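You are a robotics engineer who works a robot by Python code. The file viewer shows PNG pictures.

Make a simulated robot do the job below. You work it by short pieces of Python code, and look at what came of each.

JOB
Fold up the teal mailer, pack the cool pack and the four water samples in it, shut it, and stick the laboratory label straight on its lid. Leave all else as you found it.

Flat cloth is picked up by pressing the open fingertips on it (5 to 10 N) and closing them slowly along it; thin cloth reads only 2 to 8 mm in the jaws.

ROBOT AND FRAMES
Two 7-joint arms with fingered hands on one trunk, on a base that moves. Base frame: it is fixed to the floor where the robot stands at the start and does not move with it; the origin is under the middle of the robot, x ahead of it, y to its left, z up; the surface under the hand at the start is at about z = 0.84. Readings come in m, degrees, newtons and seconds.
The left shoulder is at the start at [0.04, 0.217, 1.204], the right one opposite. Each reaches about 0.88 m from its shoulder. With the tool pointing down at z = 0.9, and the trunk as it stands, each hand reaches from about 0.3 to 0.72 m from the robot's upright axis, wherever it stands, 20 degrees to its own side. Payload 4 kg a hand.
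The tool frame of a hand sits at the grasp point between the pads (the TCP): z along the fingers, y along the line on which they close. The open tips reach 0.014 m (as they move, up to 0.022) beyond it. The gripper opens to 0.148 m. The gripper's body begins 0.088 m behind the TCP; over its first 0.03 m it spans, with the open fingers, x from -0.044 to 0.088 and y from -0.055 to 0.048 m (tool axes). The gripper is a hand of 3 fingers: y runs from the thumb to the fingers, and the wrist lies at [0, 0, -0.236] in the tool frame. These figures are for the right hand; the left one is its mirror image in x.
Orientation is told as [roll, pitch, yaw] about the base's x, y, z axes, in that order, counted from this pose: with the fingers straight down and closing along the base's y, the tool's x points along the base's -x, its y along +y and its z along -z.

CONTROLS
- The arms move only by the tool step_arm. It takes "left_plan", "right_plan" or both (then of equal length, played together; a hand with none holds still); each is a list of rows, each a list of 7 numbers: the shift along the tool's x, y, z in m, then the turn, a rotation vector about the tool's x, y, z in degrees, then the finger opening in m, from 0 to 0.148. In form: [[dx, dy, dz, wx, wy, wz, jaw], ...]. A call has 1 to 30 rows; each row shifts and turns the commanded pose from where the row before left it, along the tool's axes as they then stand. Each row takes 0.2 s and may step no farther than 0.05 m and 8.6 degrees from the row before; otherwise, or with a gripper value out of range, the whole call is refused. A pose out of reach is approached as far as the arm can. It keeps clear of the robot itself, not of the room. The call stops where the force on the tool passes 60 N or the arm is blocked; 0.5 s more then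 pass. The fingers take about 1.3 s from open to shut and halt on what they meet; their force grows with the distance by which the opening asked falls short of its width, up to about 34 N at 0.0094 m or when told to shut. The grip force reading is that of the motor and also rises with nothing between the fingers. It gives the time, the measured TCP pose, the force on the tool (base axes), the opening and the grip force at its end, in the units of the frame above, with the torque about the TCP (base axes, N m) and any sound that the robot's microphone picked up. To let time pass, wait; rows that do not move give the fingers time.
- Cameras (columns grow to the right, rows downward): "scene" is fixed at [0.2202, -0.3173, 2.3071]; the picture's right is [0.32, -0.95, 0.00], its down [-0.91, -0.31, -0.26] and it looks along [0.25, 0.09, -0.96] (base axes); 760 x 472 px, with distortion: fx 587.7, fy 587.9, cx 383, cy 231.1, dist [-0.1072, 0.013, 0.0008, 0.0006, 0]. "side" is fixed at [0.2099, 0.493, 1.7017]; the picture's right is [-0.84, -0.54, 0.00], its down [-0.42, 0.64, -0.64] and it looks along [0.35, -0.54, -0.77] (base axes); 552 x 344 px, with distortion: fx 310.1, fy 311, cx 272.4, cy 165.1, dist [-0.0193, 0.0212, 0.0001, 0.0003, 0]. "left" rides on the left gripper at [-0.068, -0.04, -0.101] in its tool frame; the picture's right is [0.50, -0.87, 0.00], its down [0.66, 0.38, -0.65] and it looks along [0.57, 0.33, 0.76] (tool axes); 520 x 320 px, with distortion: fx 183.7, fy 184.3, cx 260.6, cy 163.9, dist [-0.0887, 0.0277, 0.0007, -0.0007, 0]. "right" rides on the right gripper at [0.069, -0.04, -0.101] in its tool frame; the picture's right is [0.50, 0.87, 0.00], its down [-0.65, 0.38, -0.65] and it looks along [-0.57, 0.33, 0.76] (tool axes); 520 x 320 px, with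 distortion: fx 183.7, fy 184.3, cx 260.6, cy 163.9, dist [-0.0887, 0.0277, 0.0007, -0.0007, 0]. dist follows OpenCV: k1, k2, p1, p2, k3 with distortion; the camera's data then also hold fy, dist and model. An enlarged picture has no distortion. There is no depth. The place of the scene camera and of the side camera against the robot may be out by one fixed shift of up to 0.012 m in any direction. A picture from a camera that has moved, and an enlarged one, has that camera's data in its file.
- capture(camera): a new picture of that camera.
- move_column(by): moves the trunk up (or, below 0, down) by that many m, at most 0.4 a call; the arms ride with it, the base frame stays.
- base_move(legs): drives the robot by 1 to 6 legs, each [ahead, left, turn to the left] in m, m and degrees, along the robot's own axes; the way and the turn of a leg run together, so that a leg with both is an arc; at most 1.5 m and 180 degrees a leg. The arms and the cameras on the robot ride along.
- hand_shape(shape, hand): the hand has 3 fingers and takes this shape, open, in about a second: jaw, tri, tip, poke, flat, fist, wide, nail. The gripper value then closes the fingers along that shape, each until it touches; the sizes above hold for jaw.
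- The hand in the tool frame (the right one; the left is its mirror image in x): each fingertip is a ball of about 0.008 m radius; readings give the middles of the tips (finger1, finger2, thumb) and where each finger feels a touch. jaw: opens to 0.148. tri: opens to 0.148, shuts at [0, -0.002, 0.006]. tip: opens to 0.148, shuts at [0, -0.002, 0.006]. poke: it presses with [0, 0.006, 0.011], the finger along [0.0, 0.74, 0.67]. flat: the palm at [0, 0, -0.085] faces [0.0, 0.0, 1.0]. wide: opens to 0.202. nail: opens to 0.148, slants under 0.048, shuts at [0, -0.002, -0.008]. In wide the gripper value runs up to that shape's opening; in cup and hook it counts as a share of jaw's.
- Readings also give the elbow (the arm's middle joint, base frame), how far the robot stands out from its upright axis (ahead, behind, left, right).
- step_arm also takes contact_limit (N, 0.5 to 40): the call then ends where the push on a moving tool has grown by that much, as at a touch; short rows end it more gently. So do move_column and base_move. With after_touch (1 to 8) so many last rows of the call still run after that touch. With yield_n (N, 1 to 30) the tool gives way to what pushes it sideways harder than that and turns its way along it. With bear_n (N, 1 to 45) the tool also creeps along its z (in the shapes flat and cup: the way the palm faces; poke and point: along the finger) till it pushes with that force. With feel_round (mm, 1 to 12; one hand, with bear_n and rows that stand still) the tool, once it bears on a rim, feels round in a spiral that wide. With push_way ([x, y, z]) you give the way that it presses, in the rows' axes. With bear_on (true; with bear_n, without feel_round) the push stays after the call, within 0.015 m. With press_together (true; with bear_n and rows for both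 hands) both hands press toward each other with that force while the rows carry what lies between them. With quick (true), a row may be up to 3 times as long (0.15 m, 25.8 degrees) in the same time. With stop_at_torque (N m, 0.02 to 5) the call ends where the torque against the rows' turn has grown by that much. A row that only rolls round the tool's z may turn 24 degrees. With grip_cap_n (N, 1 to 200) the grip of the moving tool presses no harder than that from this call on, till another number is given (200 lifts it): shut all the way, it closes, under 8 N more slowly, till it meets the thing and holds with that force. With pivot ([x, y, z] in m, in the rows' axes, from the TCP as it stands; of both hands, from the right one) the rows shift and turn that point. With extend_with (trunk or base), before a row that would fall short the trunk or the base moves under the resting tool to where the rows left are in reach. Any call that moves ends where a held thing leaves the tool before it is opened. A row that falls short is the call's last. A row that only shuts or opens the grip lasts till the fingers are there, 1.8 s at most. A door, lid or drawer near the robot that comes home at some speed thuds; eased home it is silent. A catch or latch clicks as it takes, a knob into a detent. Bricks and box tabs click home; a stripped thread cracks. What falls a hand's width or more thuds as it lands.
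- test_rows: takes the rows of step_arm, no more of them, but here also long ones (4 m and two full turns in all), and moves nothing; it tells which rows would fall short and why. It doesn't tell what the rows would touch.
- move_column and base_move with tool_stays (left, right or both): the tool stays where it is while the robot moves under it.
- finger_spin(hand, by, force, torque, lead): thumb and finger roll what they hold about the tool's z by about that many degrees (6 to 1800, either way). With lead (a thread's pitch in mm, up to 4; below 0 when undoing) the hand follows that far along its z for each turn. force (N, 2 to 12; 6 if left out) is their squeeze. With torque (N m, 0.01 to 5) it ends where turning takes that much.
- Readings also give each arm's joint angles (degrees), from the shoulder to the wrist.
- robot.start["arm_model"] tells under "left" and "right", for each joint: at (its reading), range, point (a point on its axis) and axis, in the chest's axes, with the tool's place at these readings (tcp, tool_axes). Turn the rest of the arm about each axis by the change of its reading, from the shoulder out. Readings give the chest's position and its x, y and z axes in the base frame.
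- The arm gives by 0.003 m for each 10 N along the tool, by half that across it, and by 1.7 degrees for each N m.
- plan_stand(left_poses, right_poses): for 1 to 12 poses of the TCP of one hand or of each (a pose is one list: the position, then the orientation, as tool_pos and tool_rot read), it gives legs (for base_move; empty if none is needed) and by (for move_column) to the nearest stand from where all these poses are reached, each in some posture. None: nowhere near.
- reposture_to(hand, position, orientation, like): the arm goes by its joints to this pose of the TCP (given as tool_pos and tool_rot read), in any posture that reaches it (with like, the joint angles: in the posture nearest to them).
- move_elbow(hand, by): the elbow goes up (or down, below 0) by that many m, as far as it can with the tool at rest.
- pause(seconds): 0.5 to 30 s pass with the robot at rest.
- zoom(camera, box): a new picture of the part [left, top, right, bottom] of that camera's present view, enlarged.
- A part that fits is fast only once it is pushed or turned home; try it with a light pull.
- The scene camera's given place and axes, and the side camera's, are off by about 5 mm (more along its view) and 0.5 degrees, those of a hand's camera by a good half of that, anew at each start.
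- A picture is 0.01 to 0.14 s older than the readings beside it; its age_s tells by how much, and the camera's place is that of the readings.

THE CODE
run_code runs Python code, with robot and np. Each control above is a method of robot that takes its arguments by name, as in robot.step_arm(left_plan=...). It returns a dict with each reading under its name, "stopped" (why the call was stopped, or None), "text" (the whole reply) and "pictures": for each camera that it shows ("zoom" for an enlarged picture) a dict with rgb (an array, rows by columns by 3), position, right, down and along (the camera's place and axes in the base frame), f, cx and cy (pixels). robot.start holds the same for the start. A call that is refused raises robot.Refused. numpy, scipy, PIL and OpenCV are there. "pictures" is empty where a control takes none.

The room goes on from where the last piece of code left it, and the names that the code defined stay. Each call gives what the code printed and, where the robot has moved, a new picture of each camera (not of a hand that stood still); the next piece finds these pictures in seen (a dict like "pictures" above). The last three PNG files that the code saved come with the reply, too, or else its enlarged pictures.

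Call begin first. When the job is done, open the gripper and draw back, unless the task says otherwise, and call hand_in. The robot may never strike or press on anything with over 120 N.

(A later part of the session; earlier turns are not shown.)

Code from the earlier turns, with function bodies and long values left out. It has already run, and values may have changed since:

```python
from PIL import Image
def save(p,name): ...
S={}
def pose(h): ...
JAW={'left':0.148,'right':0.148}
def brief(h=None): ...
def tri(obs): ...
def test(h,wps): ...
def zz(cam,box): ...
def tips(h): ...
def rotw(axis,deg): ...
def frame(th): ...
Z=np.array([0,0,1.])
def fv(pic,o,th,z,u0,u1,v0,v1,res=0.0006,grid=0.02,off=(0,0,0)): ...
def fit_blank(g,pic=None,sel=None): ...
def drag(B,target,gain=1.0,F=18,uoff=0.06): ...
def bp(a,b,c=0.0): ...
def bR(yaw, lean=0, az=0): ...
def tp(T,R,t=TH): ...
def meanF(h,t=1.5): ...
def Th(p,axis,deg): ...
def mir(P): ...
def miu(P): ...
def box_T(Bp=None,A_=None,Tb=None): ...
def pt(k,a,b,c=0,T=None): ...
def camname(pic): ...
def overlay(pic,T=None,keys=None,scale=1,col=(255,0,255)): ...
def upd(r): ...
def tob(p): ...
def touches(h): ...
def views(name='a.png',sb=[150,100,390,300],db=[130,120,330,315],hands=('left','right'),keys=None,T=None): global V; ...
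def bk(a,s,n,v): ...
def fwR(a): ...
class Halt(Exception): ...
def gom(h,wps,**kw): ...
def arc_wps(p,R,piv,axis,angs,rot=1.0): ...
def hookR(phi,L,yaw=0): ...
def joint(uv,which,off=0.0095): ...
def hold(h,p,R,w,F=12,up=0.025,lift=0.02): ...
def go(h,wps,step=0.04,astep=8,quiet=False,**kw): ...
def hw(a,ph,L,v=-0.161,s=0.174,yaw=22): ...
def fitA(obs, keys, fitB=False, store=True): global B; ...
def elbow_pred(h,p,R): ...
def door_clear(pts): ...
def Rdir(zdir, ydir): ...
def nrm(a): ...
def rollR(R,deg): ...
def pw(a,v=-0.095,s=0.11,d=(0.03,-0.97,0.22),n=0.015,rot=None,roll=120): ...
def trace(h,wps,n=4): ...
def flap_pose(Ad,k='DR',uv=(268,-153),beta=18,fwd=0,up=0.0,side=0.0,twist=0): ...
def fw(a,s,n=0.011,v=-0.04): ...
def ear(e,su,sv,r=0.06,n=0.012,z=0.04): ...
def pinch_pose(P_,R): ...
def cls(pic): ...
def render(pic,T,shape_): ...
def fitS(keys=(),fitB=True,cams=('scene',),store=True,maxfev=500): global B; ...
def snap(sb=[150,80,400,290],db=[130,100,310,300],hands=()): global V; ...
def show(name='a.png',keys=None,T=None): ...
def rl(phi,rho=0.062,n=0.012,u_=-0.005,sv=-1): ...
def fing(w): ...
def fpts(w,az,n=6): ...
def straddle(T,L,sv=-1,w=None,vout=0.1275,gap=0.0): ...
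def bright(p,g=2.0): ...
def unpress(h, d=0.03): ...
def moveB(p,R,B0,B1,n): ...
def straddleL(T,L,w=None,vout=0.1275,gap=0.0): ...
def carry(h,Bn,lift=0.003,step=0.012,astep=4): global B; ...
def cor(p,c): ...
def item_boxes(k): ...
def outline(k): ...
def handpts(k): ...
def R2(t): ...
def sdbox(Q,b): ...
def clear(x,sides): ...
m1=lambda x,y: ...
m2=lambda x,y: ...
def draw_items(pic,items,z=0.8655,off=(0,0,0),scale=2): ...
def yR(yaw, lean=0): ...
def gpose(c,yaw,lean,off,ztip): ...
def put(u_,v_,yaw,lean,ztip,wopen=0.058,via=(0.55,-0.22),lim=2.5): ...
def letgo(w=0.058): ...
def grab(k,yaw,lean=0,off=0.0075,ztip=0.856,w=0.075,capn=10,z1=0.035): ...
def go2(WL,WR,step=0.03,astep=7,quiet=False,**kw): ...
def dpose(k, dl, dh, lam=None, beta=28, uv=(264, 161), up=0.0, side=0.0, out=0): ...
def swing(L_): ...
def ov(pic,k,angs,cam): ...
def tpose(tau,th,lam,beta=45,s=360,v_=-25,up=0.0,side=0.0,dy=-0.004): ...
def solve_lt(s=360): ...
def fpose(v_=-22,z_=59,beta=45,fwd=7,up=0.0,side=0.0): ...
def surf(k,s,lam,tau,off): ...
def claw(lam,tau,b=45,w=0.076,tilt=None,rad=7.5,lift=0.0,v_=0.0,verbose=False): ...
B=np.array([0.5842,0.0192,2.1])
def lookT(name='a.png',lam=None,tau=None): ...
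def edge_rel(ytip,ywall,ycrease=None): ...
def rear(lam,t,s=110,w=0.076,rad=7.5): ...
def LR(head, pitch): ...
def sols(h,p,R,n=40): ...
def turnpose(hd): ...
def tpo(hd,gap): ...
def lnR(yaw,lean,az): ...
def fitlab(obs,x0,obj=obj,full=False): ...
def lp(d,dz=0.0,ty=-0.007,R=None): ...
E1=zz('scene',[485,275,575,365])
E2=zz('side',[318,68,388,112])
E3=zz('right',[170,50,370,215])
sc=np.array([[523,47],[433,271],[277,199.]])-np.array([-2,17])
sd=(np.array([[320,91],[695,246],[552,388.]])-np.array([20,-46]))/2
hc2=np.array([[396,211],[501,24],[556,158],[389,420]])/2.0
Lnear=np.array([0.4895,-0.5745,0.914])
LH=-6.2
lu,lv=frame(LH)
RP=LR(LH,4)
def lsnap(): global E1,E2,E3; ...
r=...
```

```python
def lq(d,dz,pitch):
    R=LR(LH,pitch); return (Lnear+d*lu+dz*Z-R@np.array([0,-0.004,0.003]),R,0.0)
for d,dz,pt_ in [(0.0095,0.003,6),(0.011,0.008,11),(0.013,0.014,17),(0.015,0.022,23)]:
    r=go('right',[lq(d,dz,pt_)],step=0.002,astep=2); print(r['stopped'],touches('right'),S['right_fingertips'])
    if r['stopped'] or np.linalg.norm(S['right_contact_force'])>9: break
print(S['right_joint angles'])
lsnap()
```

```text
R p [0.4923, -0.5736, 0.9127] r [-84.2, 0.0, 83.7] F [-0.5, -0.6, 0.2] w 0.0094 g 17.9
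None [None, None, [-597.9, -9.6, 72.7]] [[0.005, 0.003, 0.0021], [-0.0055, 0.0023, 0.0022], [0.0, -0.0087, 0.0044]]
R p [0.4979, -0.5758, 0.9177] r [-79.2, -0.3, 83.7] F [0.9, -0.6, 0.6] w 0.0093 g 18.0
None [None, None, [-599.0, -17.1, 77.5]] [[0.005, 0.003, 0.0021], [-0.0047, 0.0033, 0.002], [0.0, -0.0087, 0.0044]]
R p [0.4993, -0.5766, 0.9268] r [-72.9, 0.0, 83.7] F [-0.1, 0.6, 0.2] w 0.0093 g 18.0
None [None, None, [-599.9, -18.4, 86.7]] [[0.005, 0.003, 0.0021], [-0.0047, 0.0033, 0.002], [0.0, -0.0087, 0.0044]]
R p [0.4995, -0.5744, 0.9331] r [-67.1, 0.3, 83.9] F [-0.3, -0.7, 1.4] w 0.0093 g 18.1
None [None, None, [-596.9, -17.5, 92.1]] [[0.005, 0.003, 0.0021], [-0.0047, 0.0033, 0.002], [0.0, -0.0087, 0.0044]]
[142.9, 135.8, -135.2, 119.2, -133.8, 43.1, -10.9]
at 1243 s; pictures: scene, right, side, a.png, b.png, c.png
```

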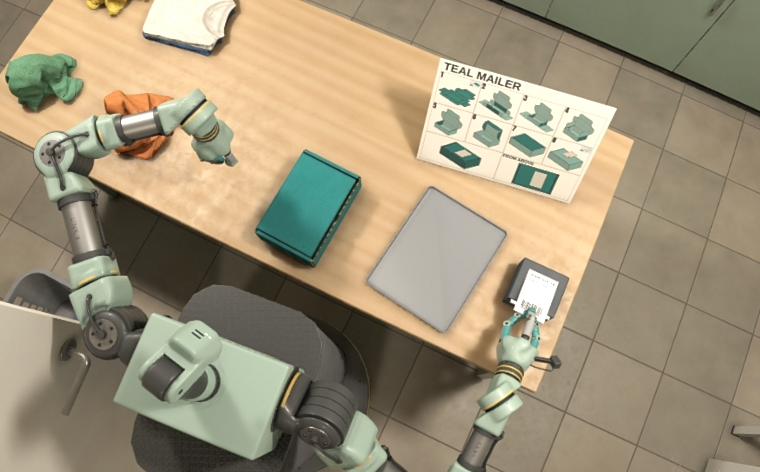

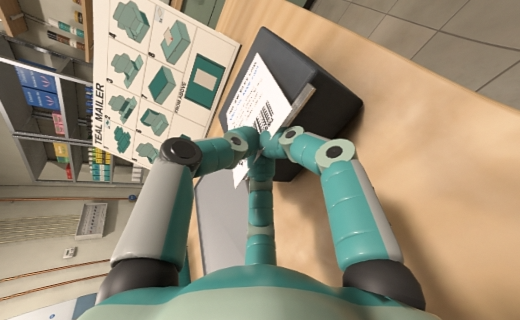

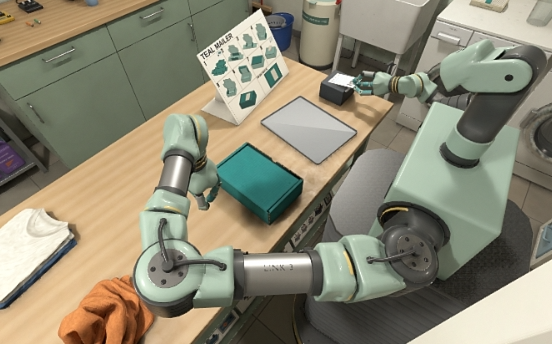

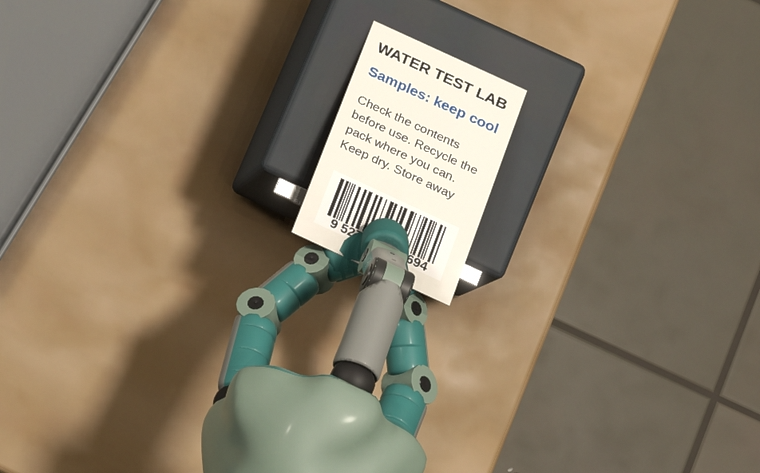

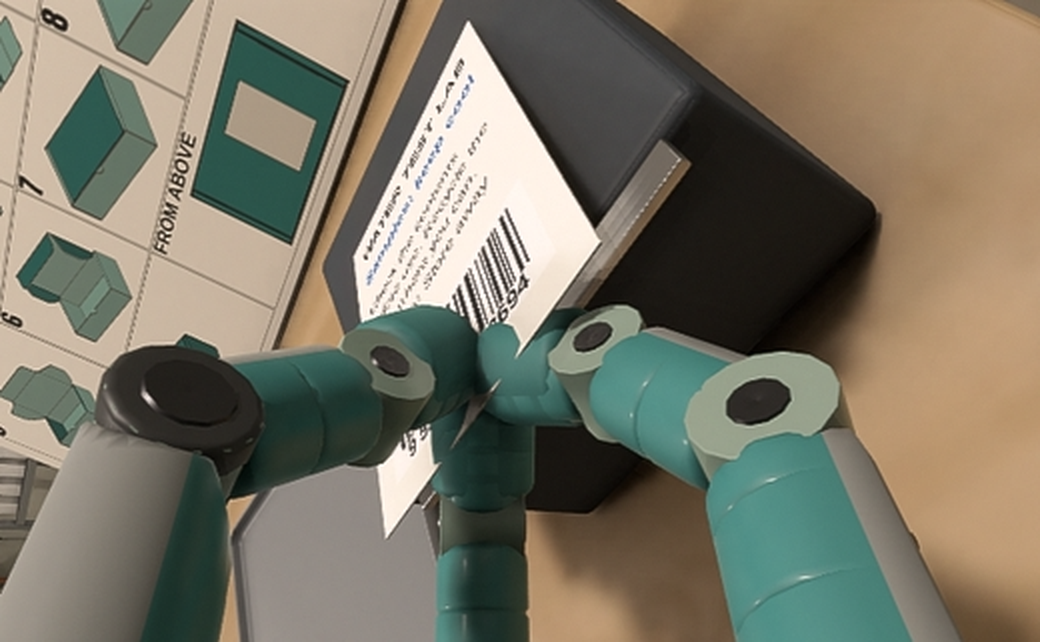

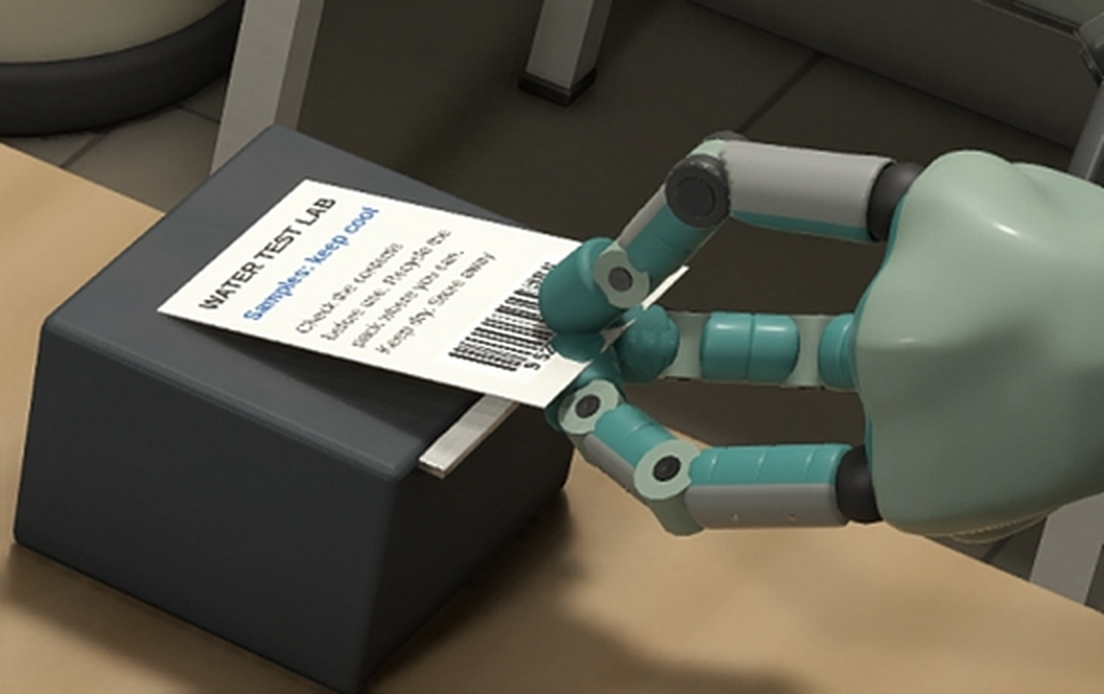

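```python
r=gom('right',[lq(0.015,0.04,22)],step=0.003,astep=2)
r=gom('right',[lq(0.015,0.08,18)],step=0.006,astep=2)
print(touches('right'),S['right_fingertips'],S['right_joint angles'])
E1=zz('scene',[490,250,600,350]); E2=zz('side',[318,45,398,100]); E3=zz('right',[170,30,390,215])
save(E1,'a.png'); Image.fromarray(E3['rgb']).resize((1040,642),Image.LANCZOS).save('b.png'); Image.fromarray(E2['rgb']).resize((1104,694),Image.LANCZOS).save('c.png')
```

```text
R p [0.501, -0.5761, 0.9521] r [-67.9, -0.2, 83.8] F [-0.1, -0.1, 0.3] w 0.0093 g 18.0
R p [0.4993, -0.5741, 0.9886] r [-71.9, -0.2, 83.7] F [-0.5, -0.2, 0.1] w 0.0093 g 18.7
[None, None, [-596.8, -16.2, 148.0]] [[0.005, 0.003, 0.0021], [-0.0047, 0.0033, 0.002], [0.0003, -0.0087, 0.0036]] [142.0, 134.7, -128.9, 123.1, -132.0, 44.2, -8.7]
at 1247 s; pictures: scene, right, side, a.png, b.png, c.png
```

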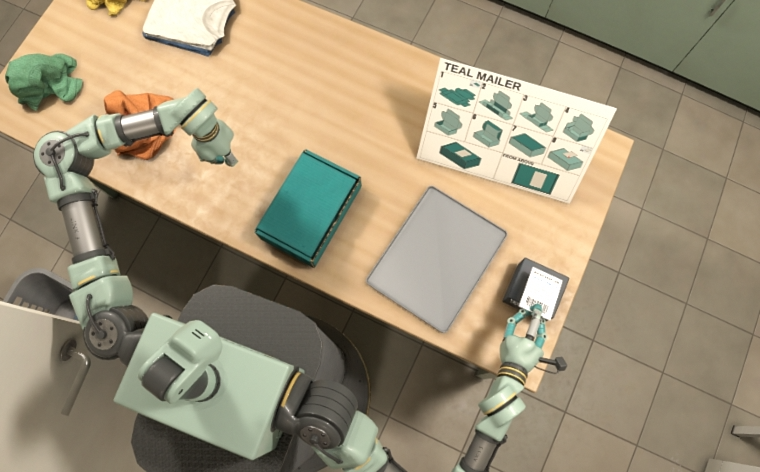

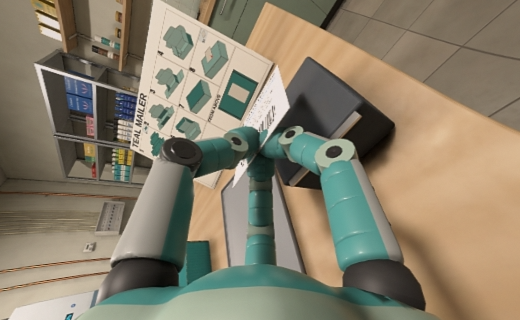

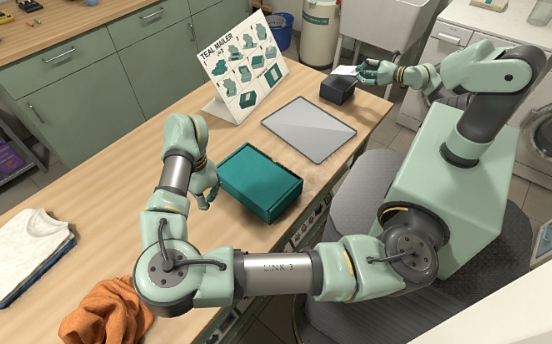

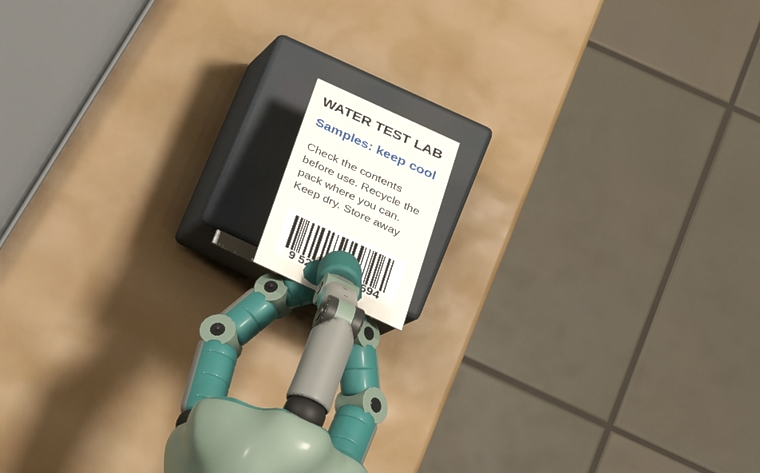

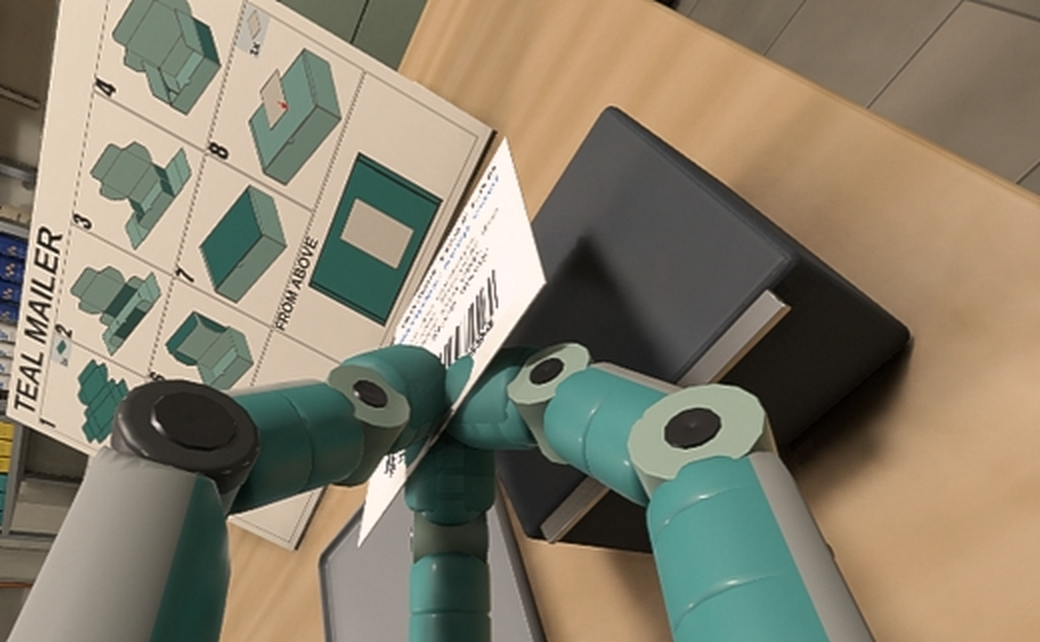

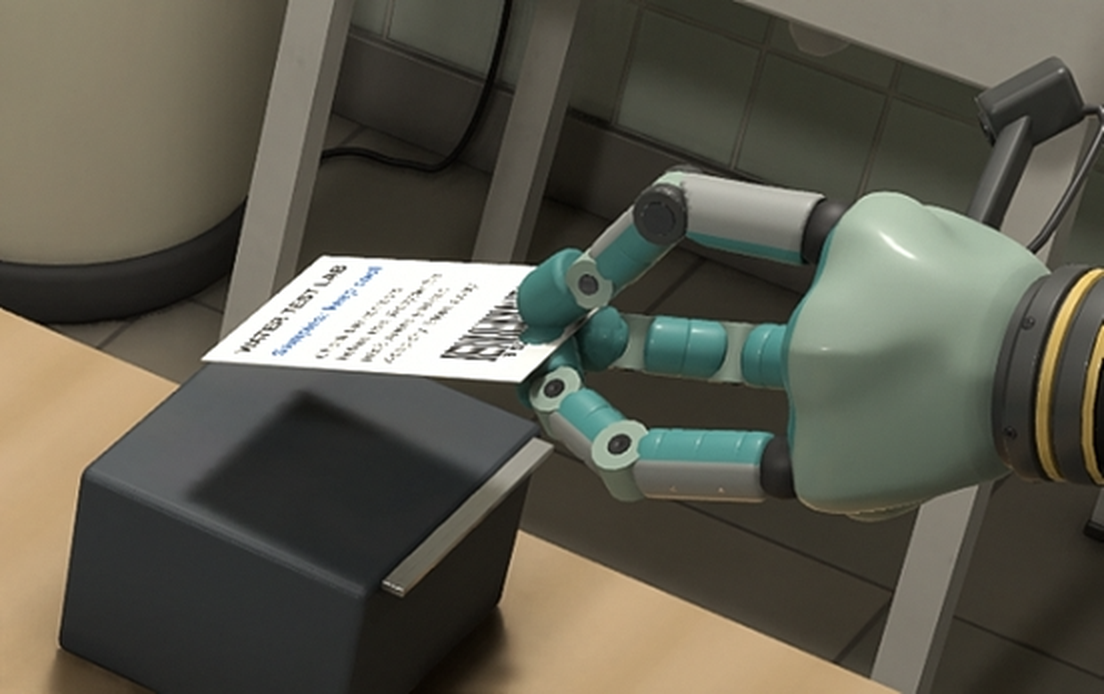

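```python
HD=B[2]; uu,vv=frame(HD)
PIN=np.array([0,-0.004,0.003])
def lay(u,v,z,pitch,dh=0.0,j=0.0):
    R=LR(HD+dh,pitch); return (bp(u,v,z)-R@PIN,R,j)
way=[(np.array([0.52,-0.55,1.04]),LR(0,18),0.0),(np.array([0.56,-0.46,1.05]),LR(15,18),0.0),(np.array([0.60,-0.37,1.05]),LR(33,18),0.0),(np.array([0.62,-0.28,1.05]),LR(50,18),0.0),(np.array([0.61,-0.15,1.04]),LR(70,18),0.0),lay(-0.049,-0.0206,0.17,18)]
r=test('right',way+[lay(-0.049,-0.0206,0.095,15)])
if 'every row' in r['text']:
    for w in way:
        r=gom('right',[w],step=0.015,astep=3); print(S['right_joint angles'],S['right_elbow'],touches('right'))
        if S['right_elbow'][2]<0.98: break
```

```text
every row is in reach
right fingertips at the last pose, as now bent (base frame): [[0.601, -0.039, 0.931], [0.591, -0.037, 0.931], [0.597, -0.033, 0.941]]
R p [0.5219, -0.5504, 1.0404] r [-71.8, 0.0, 90.0] F [-0.6, 1.5, 0.2] w 0.0093 g 18.3
[142.3, 127.1, -124.9, 124.4, -125.6, 49.1, -9.4] [0.0364, -0.5361, 1.0108] [None, None, [-569.6, -34.7, 199.0]]
R p [0.5591, -0.461, 1.0511] r [-72.1, 0.2, 105.4] F [0.3, -0.3, -0.4] w 0.0093 g 18.5
[144.6, 117.8, -134.5, 125.7, -115.3, 41.6, -11.5] [0.0738, -0.5622, 1.0462] [None, None, [-473.6, -56.8, 209.7]]
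R p [0.6004, -0.3699, 1.0496] r [-71.9, 0.0, 122.6] F [0.1, 0.0, 0.2] w 0.0093 g 18.1
[131.6, 94.9, -141.3, 121.2, -81.0, 13.9, -25.0] [0.1538, -0.5935, 1.1593] [None, None, [-376.6, -81.5, 208.2]]
R p [0.6191, -0.2791, 1.0499] r [-72.2, 0.0, 139.9] F [-0.4, 0.4, -1.2] w 0.0093 g 18.3
[110.7, 79.6, -125.0, 116.1, -21.9, 16.2, -83.7] [0.2342, -0.5837, 1.1968] [None, None, [-283.1, -84.5, 208.4]]
R p [0.6089, -0.1505, 1.0401] r [-71.9, -0.2, 160.2] F [0.1, 0.1, -0.4] w 0.0093 g 18.0
[97.2, 63.7, -112.3, 112.8, -18.5, 23.7, -93.0] [0.333, -0.5453, 1.1923] [None, None, [-156.8, -52.1, 198.4]]
R p [0.596, -0.0381, 1.0098] r [-71.9, 0.0, 170.7] F [-0.6, 0.3, 1.0] w 0.0093 g 18.3
[90.5, 48.4, -108.9, 110.7, -16.2, 19.2, -95.6] [0.4078, -0.4801, 1.1735] [None, None, [-47.6, -20.7, 167.7]]
at 1260 s; pictures: scene, right, side
```

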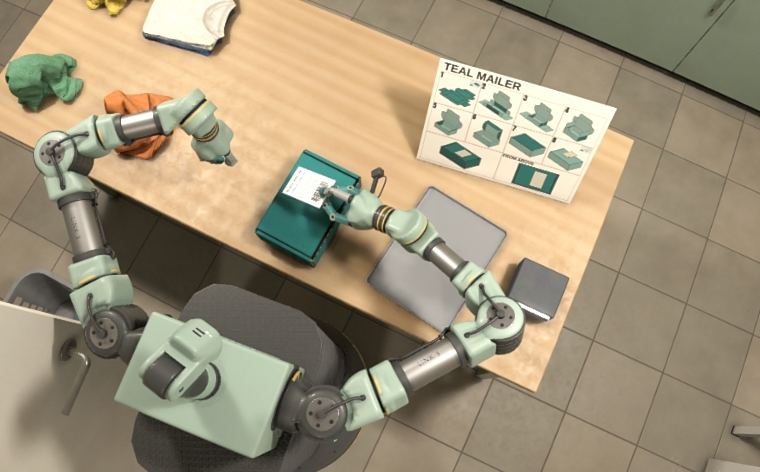

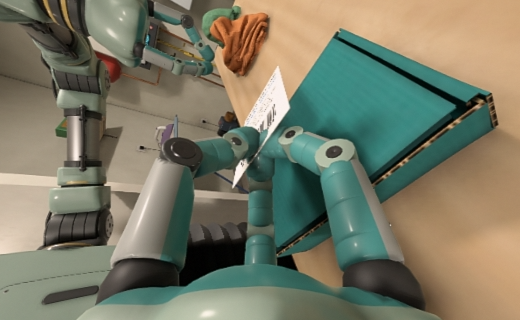

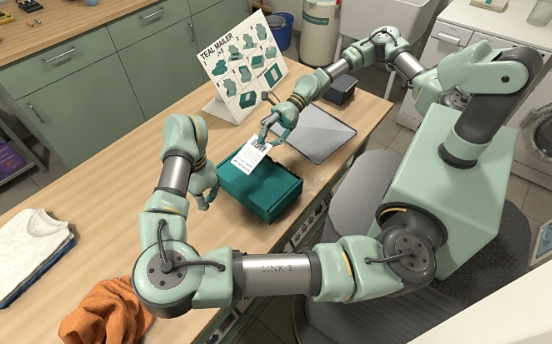

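```python
r=gom('right',[lay(-0.042,-0.0206,0.13,18)],step=0.006)
def bsnap(hands=False):
    global E1,E2,E3
    E1=zz('scene',[245,143,375,272]); E2=zz('side',[205,135,315,230])
    save(E1,'a.png'); Image.fromarray(E2['rgb']).resize((1104,694),Image.LANCZOS).save('b.png')
    fv(cor(E1,'scene'),B[:2],B[2],0.917,-0.11,0.11,-0.15,0.15,res=0.0003,grid=0.02).save('c.png')
bsnap()
```

```text
R p [0.5952, -0.0314, 0.9686] r [-71.9, 0.1, 170.7] F [-0.7, 0.0, 0.1] w 0.0093 g 18.1
at 1262 s; pictures: scene, right, side, a.png, b.png, c.png
```

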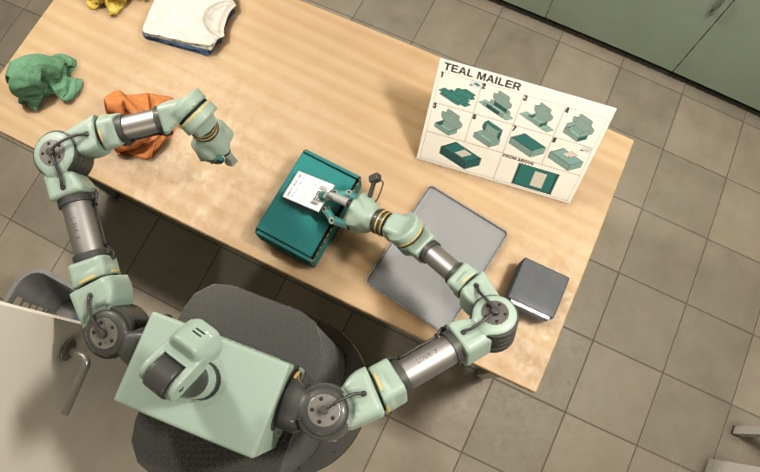

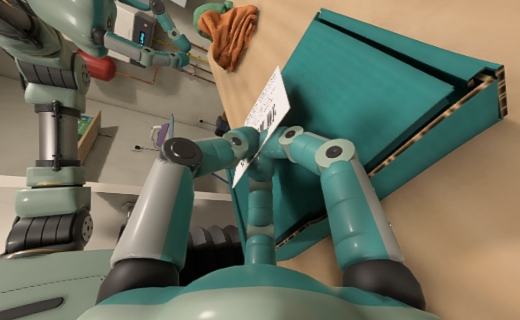

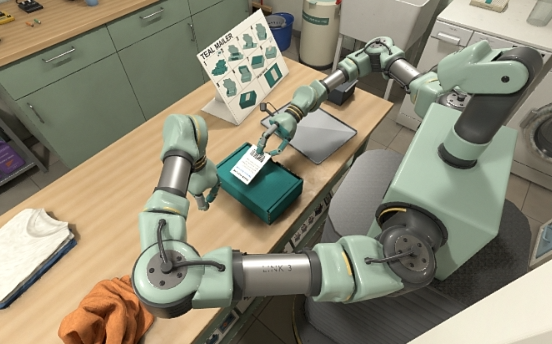

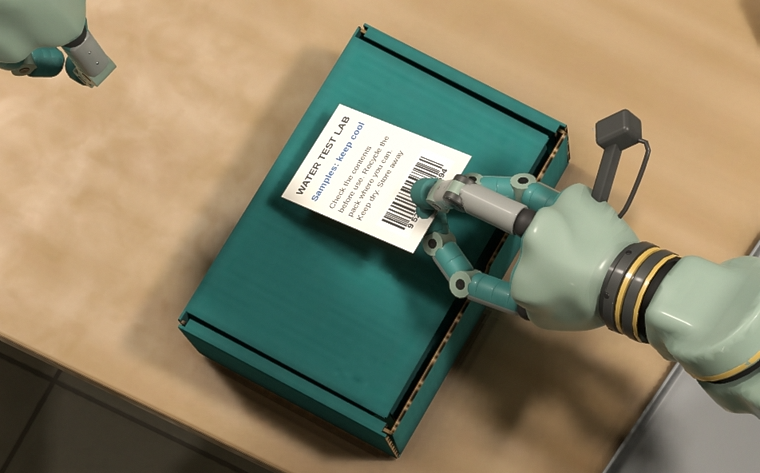

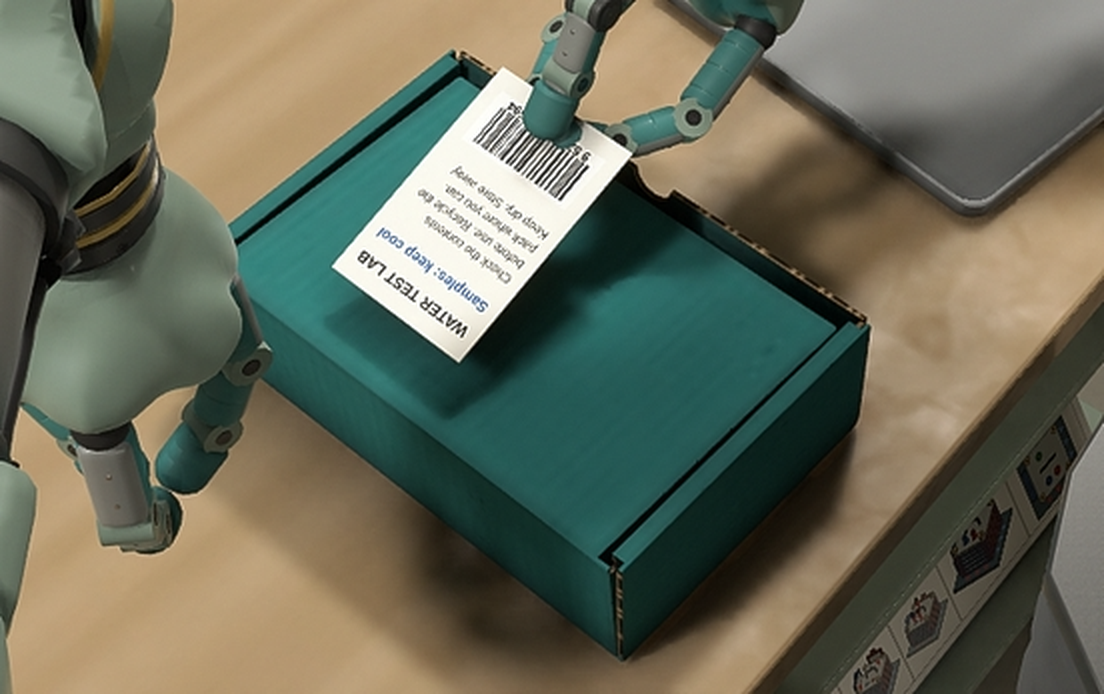

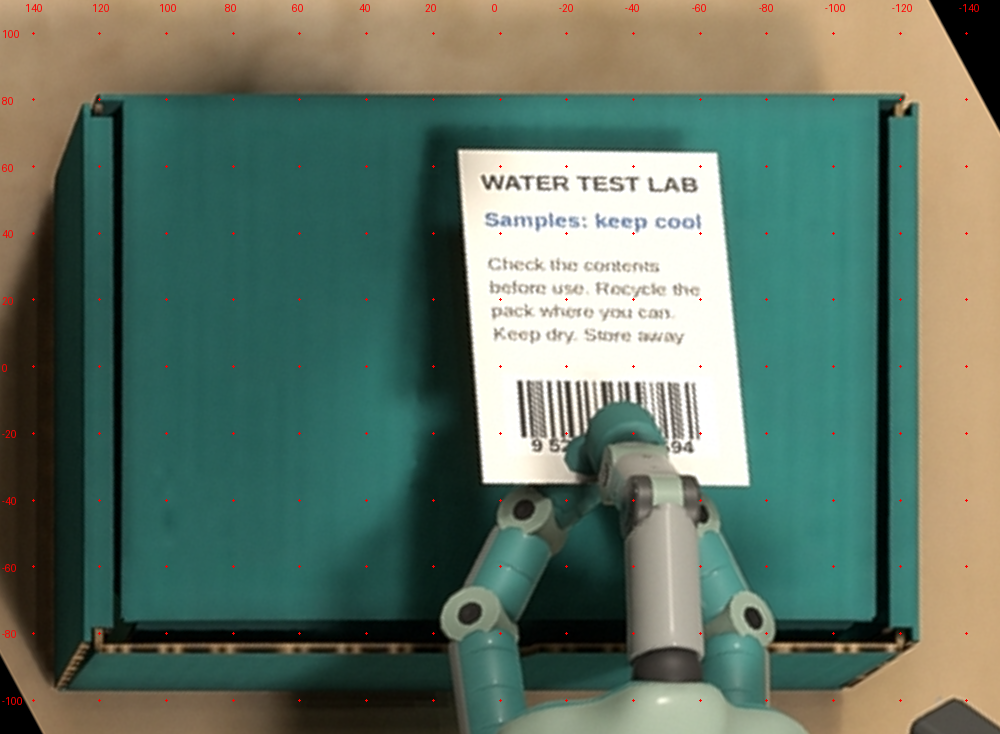

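```python
def tri2(a,b): 
    p_,e=tri([(cor(E1,'scene'),np.array([a],float)),(cor(E2,'side'),np.array([b],float)/2)]); return tob(p_),round(e[0]*1000,1)
for n,a,b in [('FL',(282,196),(459,363)),('FR',(340,104),(333,266)),('NR',(471,156),(502,68)),('NL',(414,253),(632,152)),('backL',(179,322),(608,560)),('frontR',(565,129),(457,52)),('frontL',(389,432),(866,320)),('lidFL',(384,416),(836,330)),('lidFR',(552,134),(461,79))]:
    print(n,*tri2(a,b))
p,R=pose('right'); print(tob(p+R@PIN))
```

```text
FL [56.1 18.1 99.2] 0.7
FR [ 55.6 -58.1  98.7] 0.0
NR [-51.  -57.4 138.7] 0.8
NL [-51.8  18.7 140.4] 0.6
backL [ 76.9 122.7  83.5] 0.6
frontR [ -83.3 -122.3   78.6] 1.4
frontL [-85.2 122.5  83. ] 0.6
lidFL [-75.7 114.   77.7] 0.7
lidFR [ -76.4 -115.5   71.2] 0.3
[-42.3 -18.7 128.5]
at 1262 s; pictures: none, as the robot has not moved
```

```python
r=gom('right',[lay(-0.0415,-0.0222,0.116,18,0.45)],step=0.003)
p,R=pose('right'); print(tob(p+R@PIN))
bsnap()
```

```text
R p [0.6006, -0.0306, 0.9567] r [-72.1, 0.4, 171.2] F [0.2, 0.1, 0.1] w 0.0093 g 18.2
[-40.6 -23.8 116.6]
at 1264 s; pictures: scene, right, side, a.png, b.png, c.png
```

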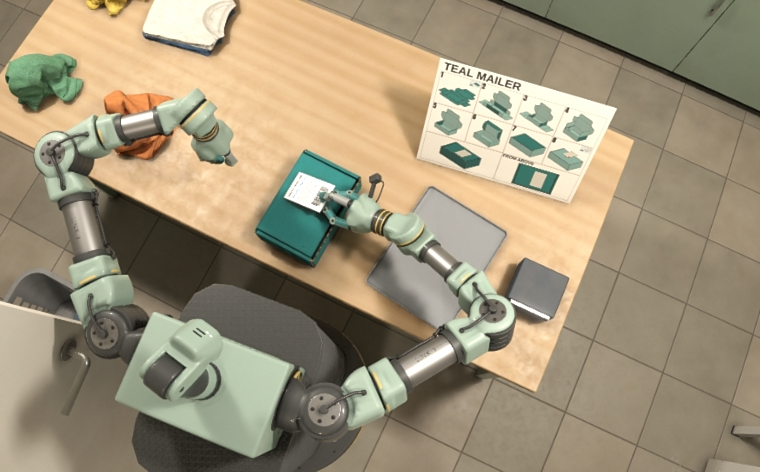

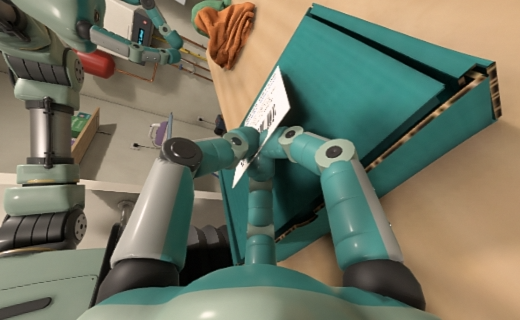

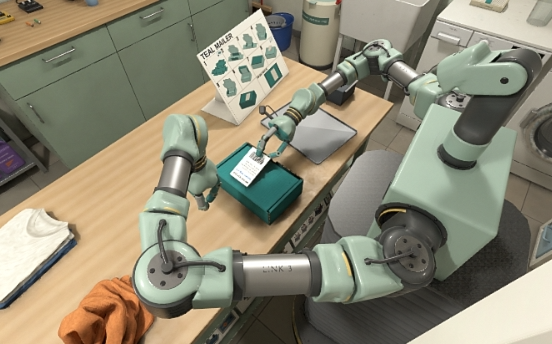

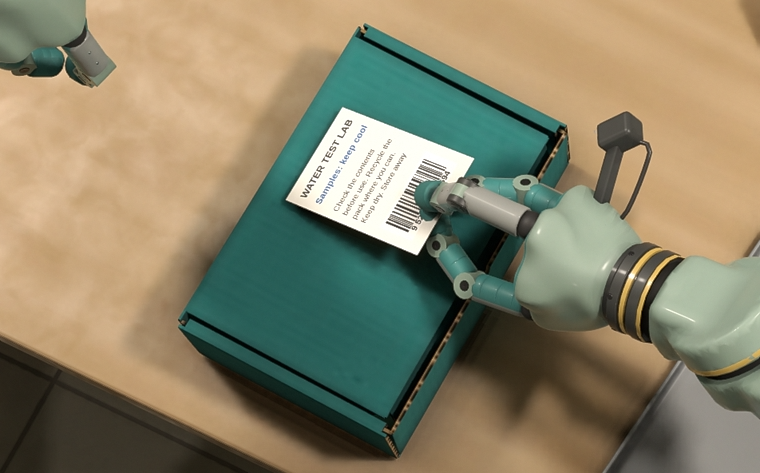

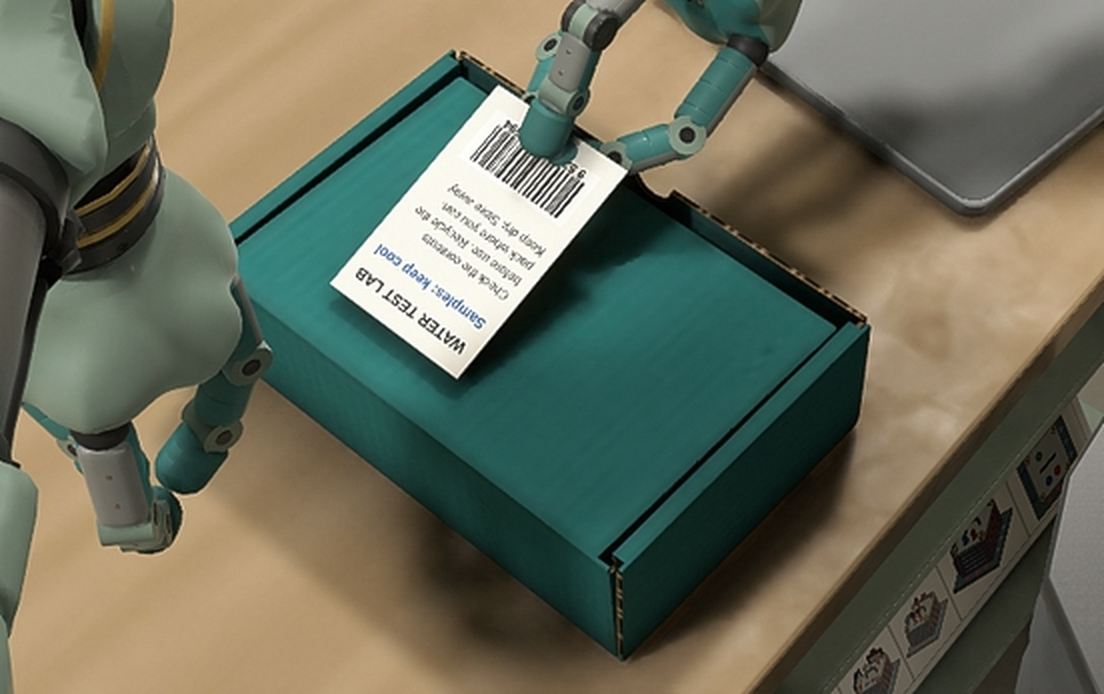

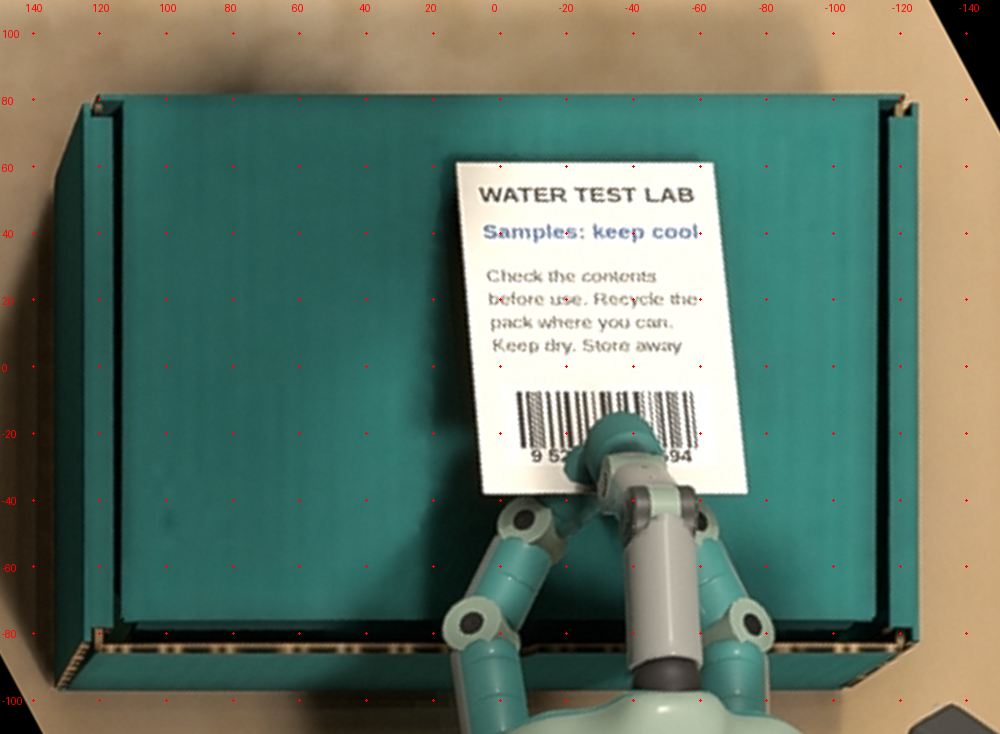

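```python
def rel(h,d,n=3,j=None,**kw):
    p,R=pose(h); dt=R.T@np.array(d,float)/n
    j=JAW[h] if j is None else j
    r=upd(robot.step_arm(**{h+'_plan':[[*map(float,dt),0,0,0,j]]*n},**kw)); JAW[h]=j; brief(h)
    if r['stopped']: print('STOPPED',r['stopped'])
    return r
r=rel('right',0.003*vv-0.001*uu,3)
r=rel('right',-0.006*Z,4)
r=rel('right',-0.006*Z-0.002*uu,4,contact_limit=3)
p,R=pose('right'); print(tob(p+R@PIN),touches('right'))
bsnap()
```

```text
R p [0.5977, -0.0316, 0.9555] r [-72.0, 0.4, 171.2] F [-0.1, -0.3, -0.9] w 0.0093 g 17.8
R p [0.5981, -0.0329, 0.9514] r [-72.1, 0.4, 171.2] F [0.1, -0.2, 0.7] w 0.0093 g 17.9
R p [0.5968, -0.0338, 0.9444] r [-72.1, 0.4, 171.2] F [-0.2, -0.2, 1.0] w 0.0093 g 18.3
[-44.4 -20.6 104.3] [None, None, [-43.3, -20.0, 103.0]]
at 1267 s; pictures: scene, right, side, a.png, b.png, c.png
```

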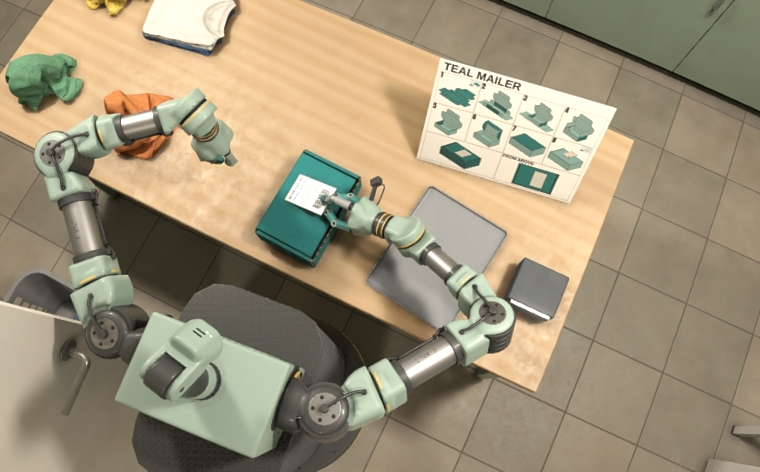

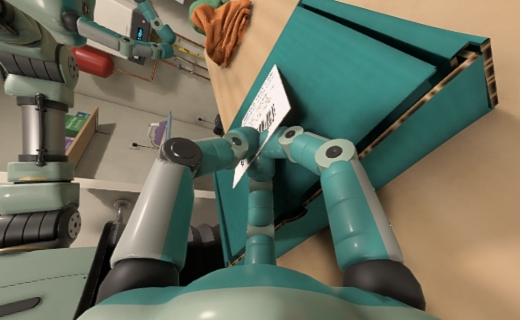

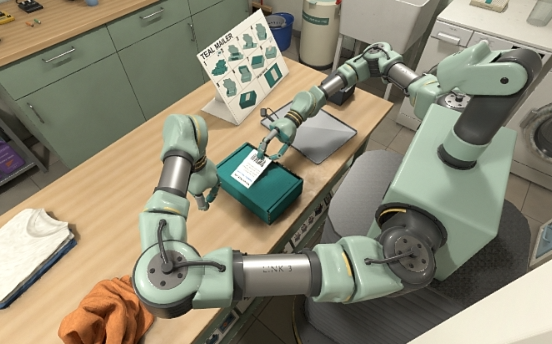

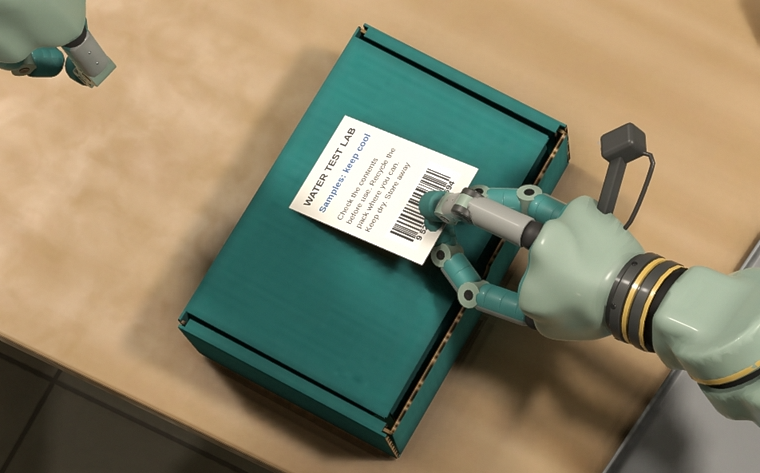

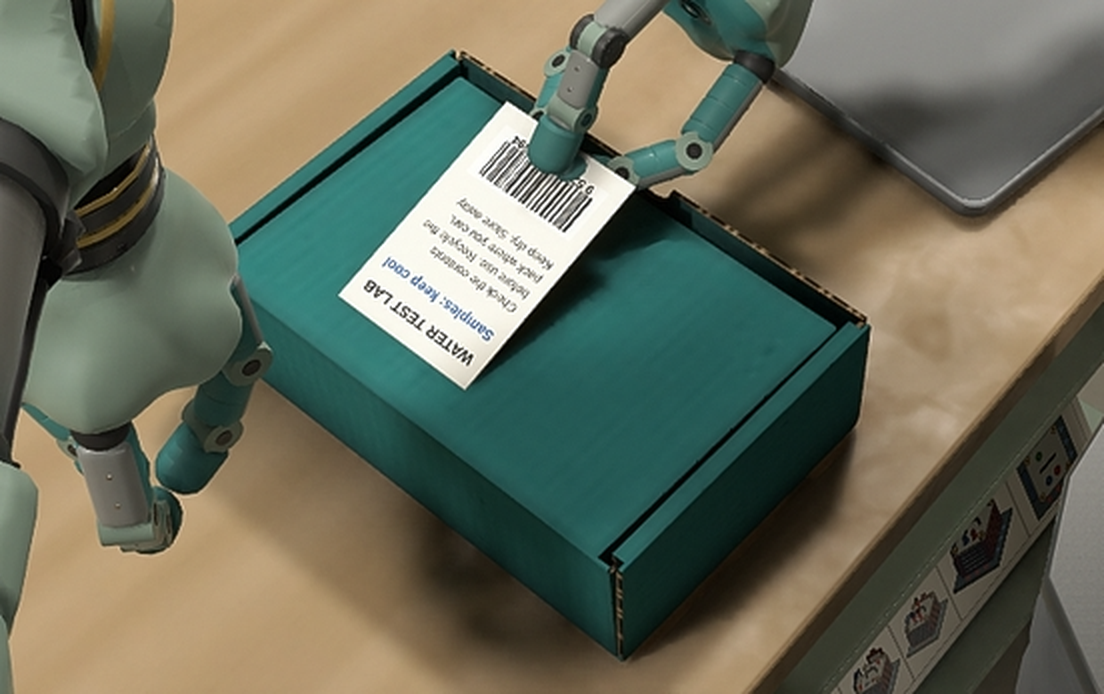

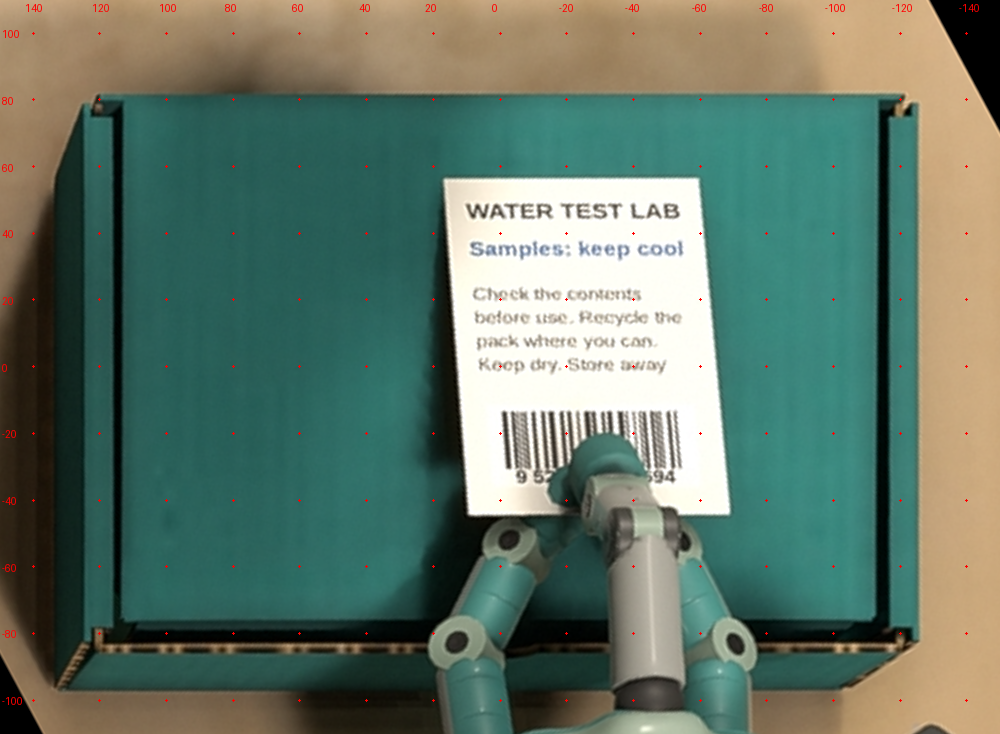

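```python
RL=bR(90)
def lf(u,v,z,w): # the two fingers' line at u, lowest point at z
    return (bp(u+(w/2+0.008)/2,v,z+0.014),RL,w)
for q in [lf(0.048,-0.0215,0.13,0.052)[0],lf(0.048,-0.0215,0.073,0.052)[0]]:
    el,qq,e=elbow_pred('left',q,RL); print(door_clear(el),qq.round(0),e)
r=test('left',[(np.array([0.60,0.16,1.02]),RL,0.052),lf(0.048,-0.0215,0.13,0.052),lf(0.048,-0.0215,0.073,0.052)])
r=gom('left',[(np.array([0.60,0.16,1.02]),RL,0.052),lf(0.052,-0.0215,0.14,0.052)],step=0.025)
r=gom('left',[lf(0.048,-0.0215,0.095,0.052)],step=0.01)
print([tob(t) for t in tips('left')],S['left_elbow'])
bsnap()
```

```text
0.16781431611074865 [  90.   24.  -81.   94. -132.  123.  109.] 2.4278804232790087e-06
0.16760712652883836 [  83.   24.  -81.   95. -137.  119.  110.] 2.5327324975600636e-06
every row is in reach
left fingertips at the last pose, as now bent (base frame): [[0.606, 0.075, 0.924], [0.624, 0.072, 0.924], [0.617, 0.089, 0.924]]
L p [0.6166, 0.0837, 0.9981] r [-0.3, -0.2, 170.5] F [0.1, -0.4, 0.5] w 0.0526 g 0.0
L p [0.615, 0.0776, 0.9519] r [0.1, -0.1, 170.9] F [-0.6, 0.3, -0.5] w 0.0526 g 0.1
[array([ 47.6,   8.4, 103.1]), array([ 47.3, -49.6, 103.2]), array([ 98.2, -21. , 102.9])] [0.4935, 0.3287, 1.1671]
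at 1273 s; pictures: scene, left, side, a.png, b.png, c.png
```

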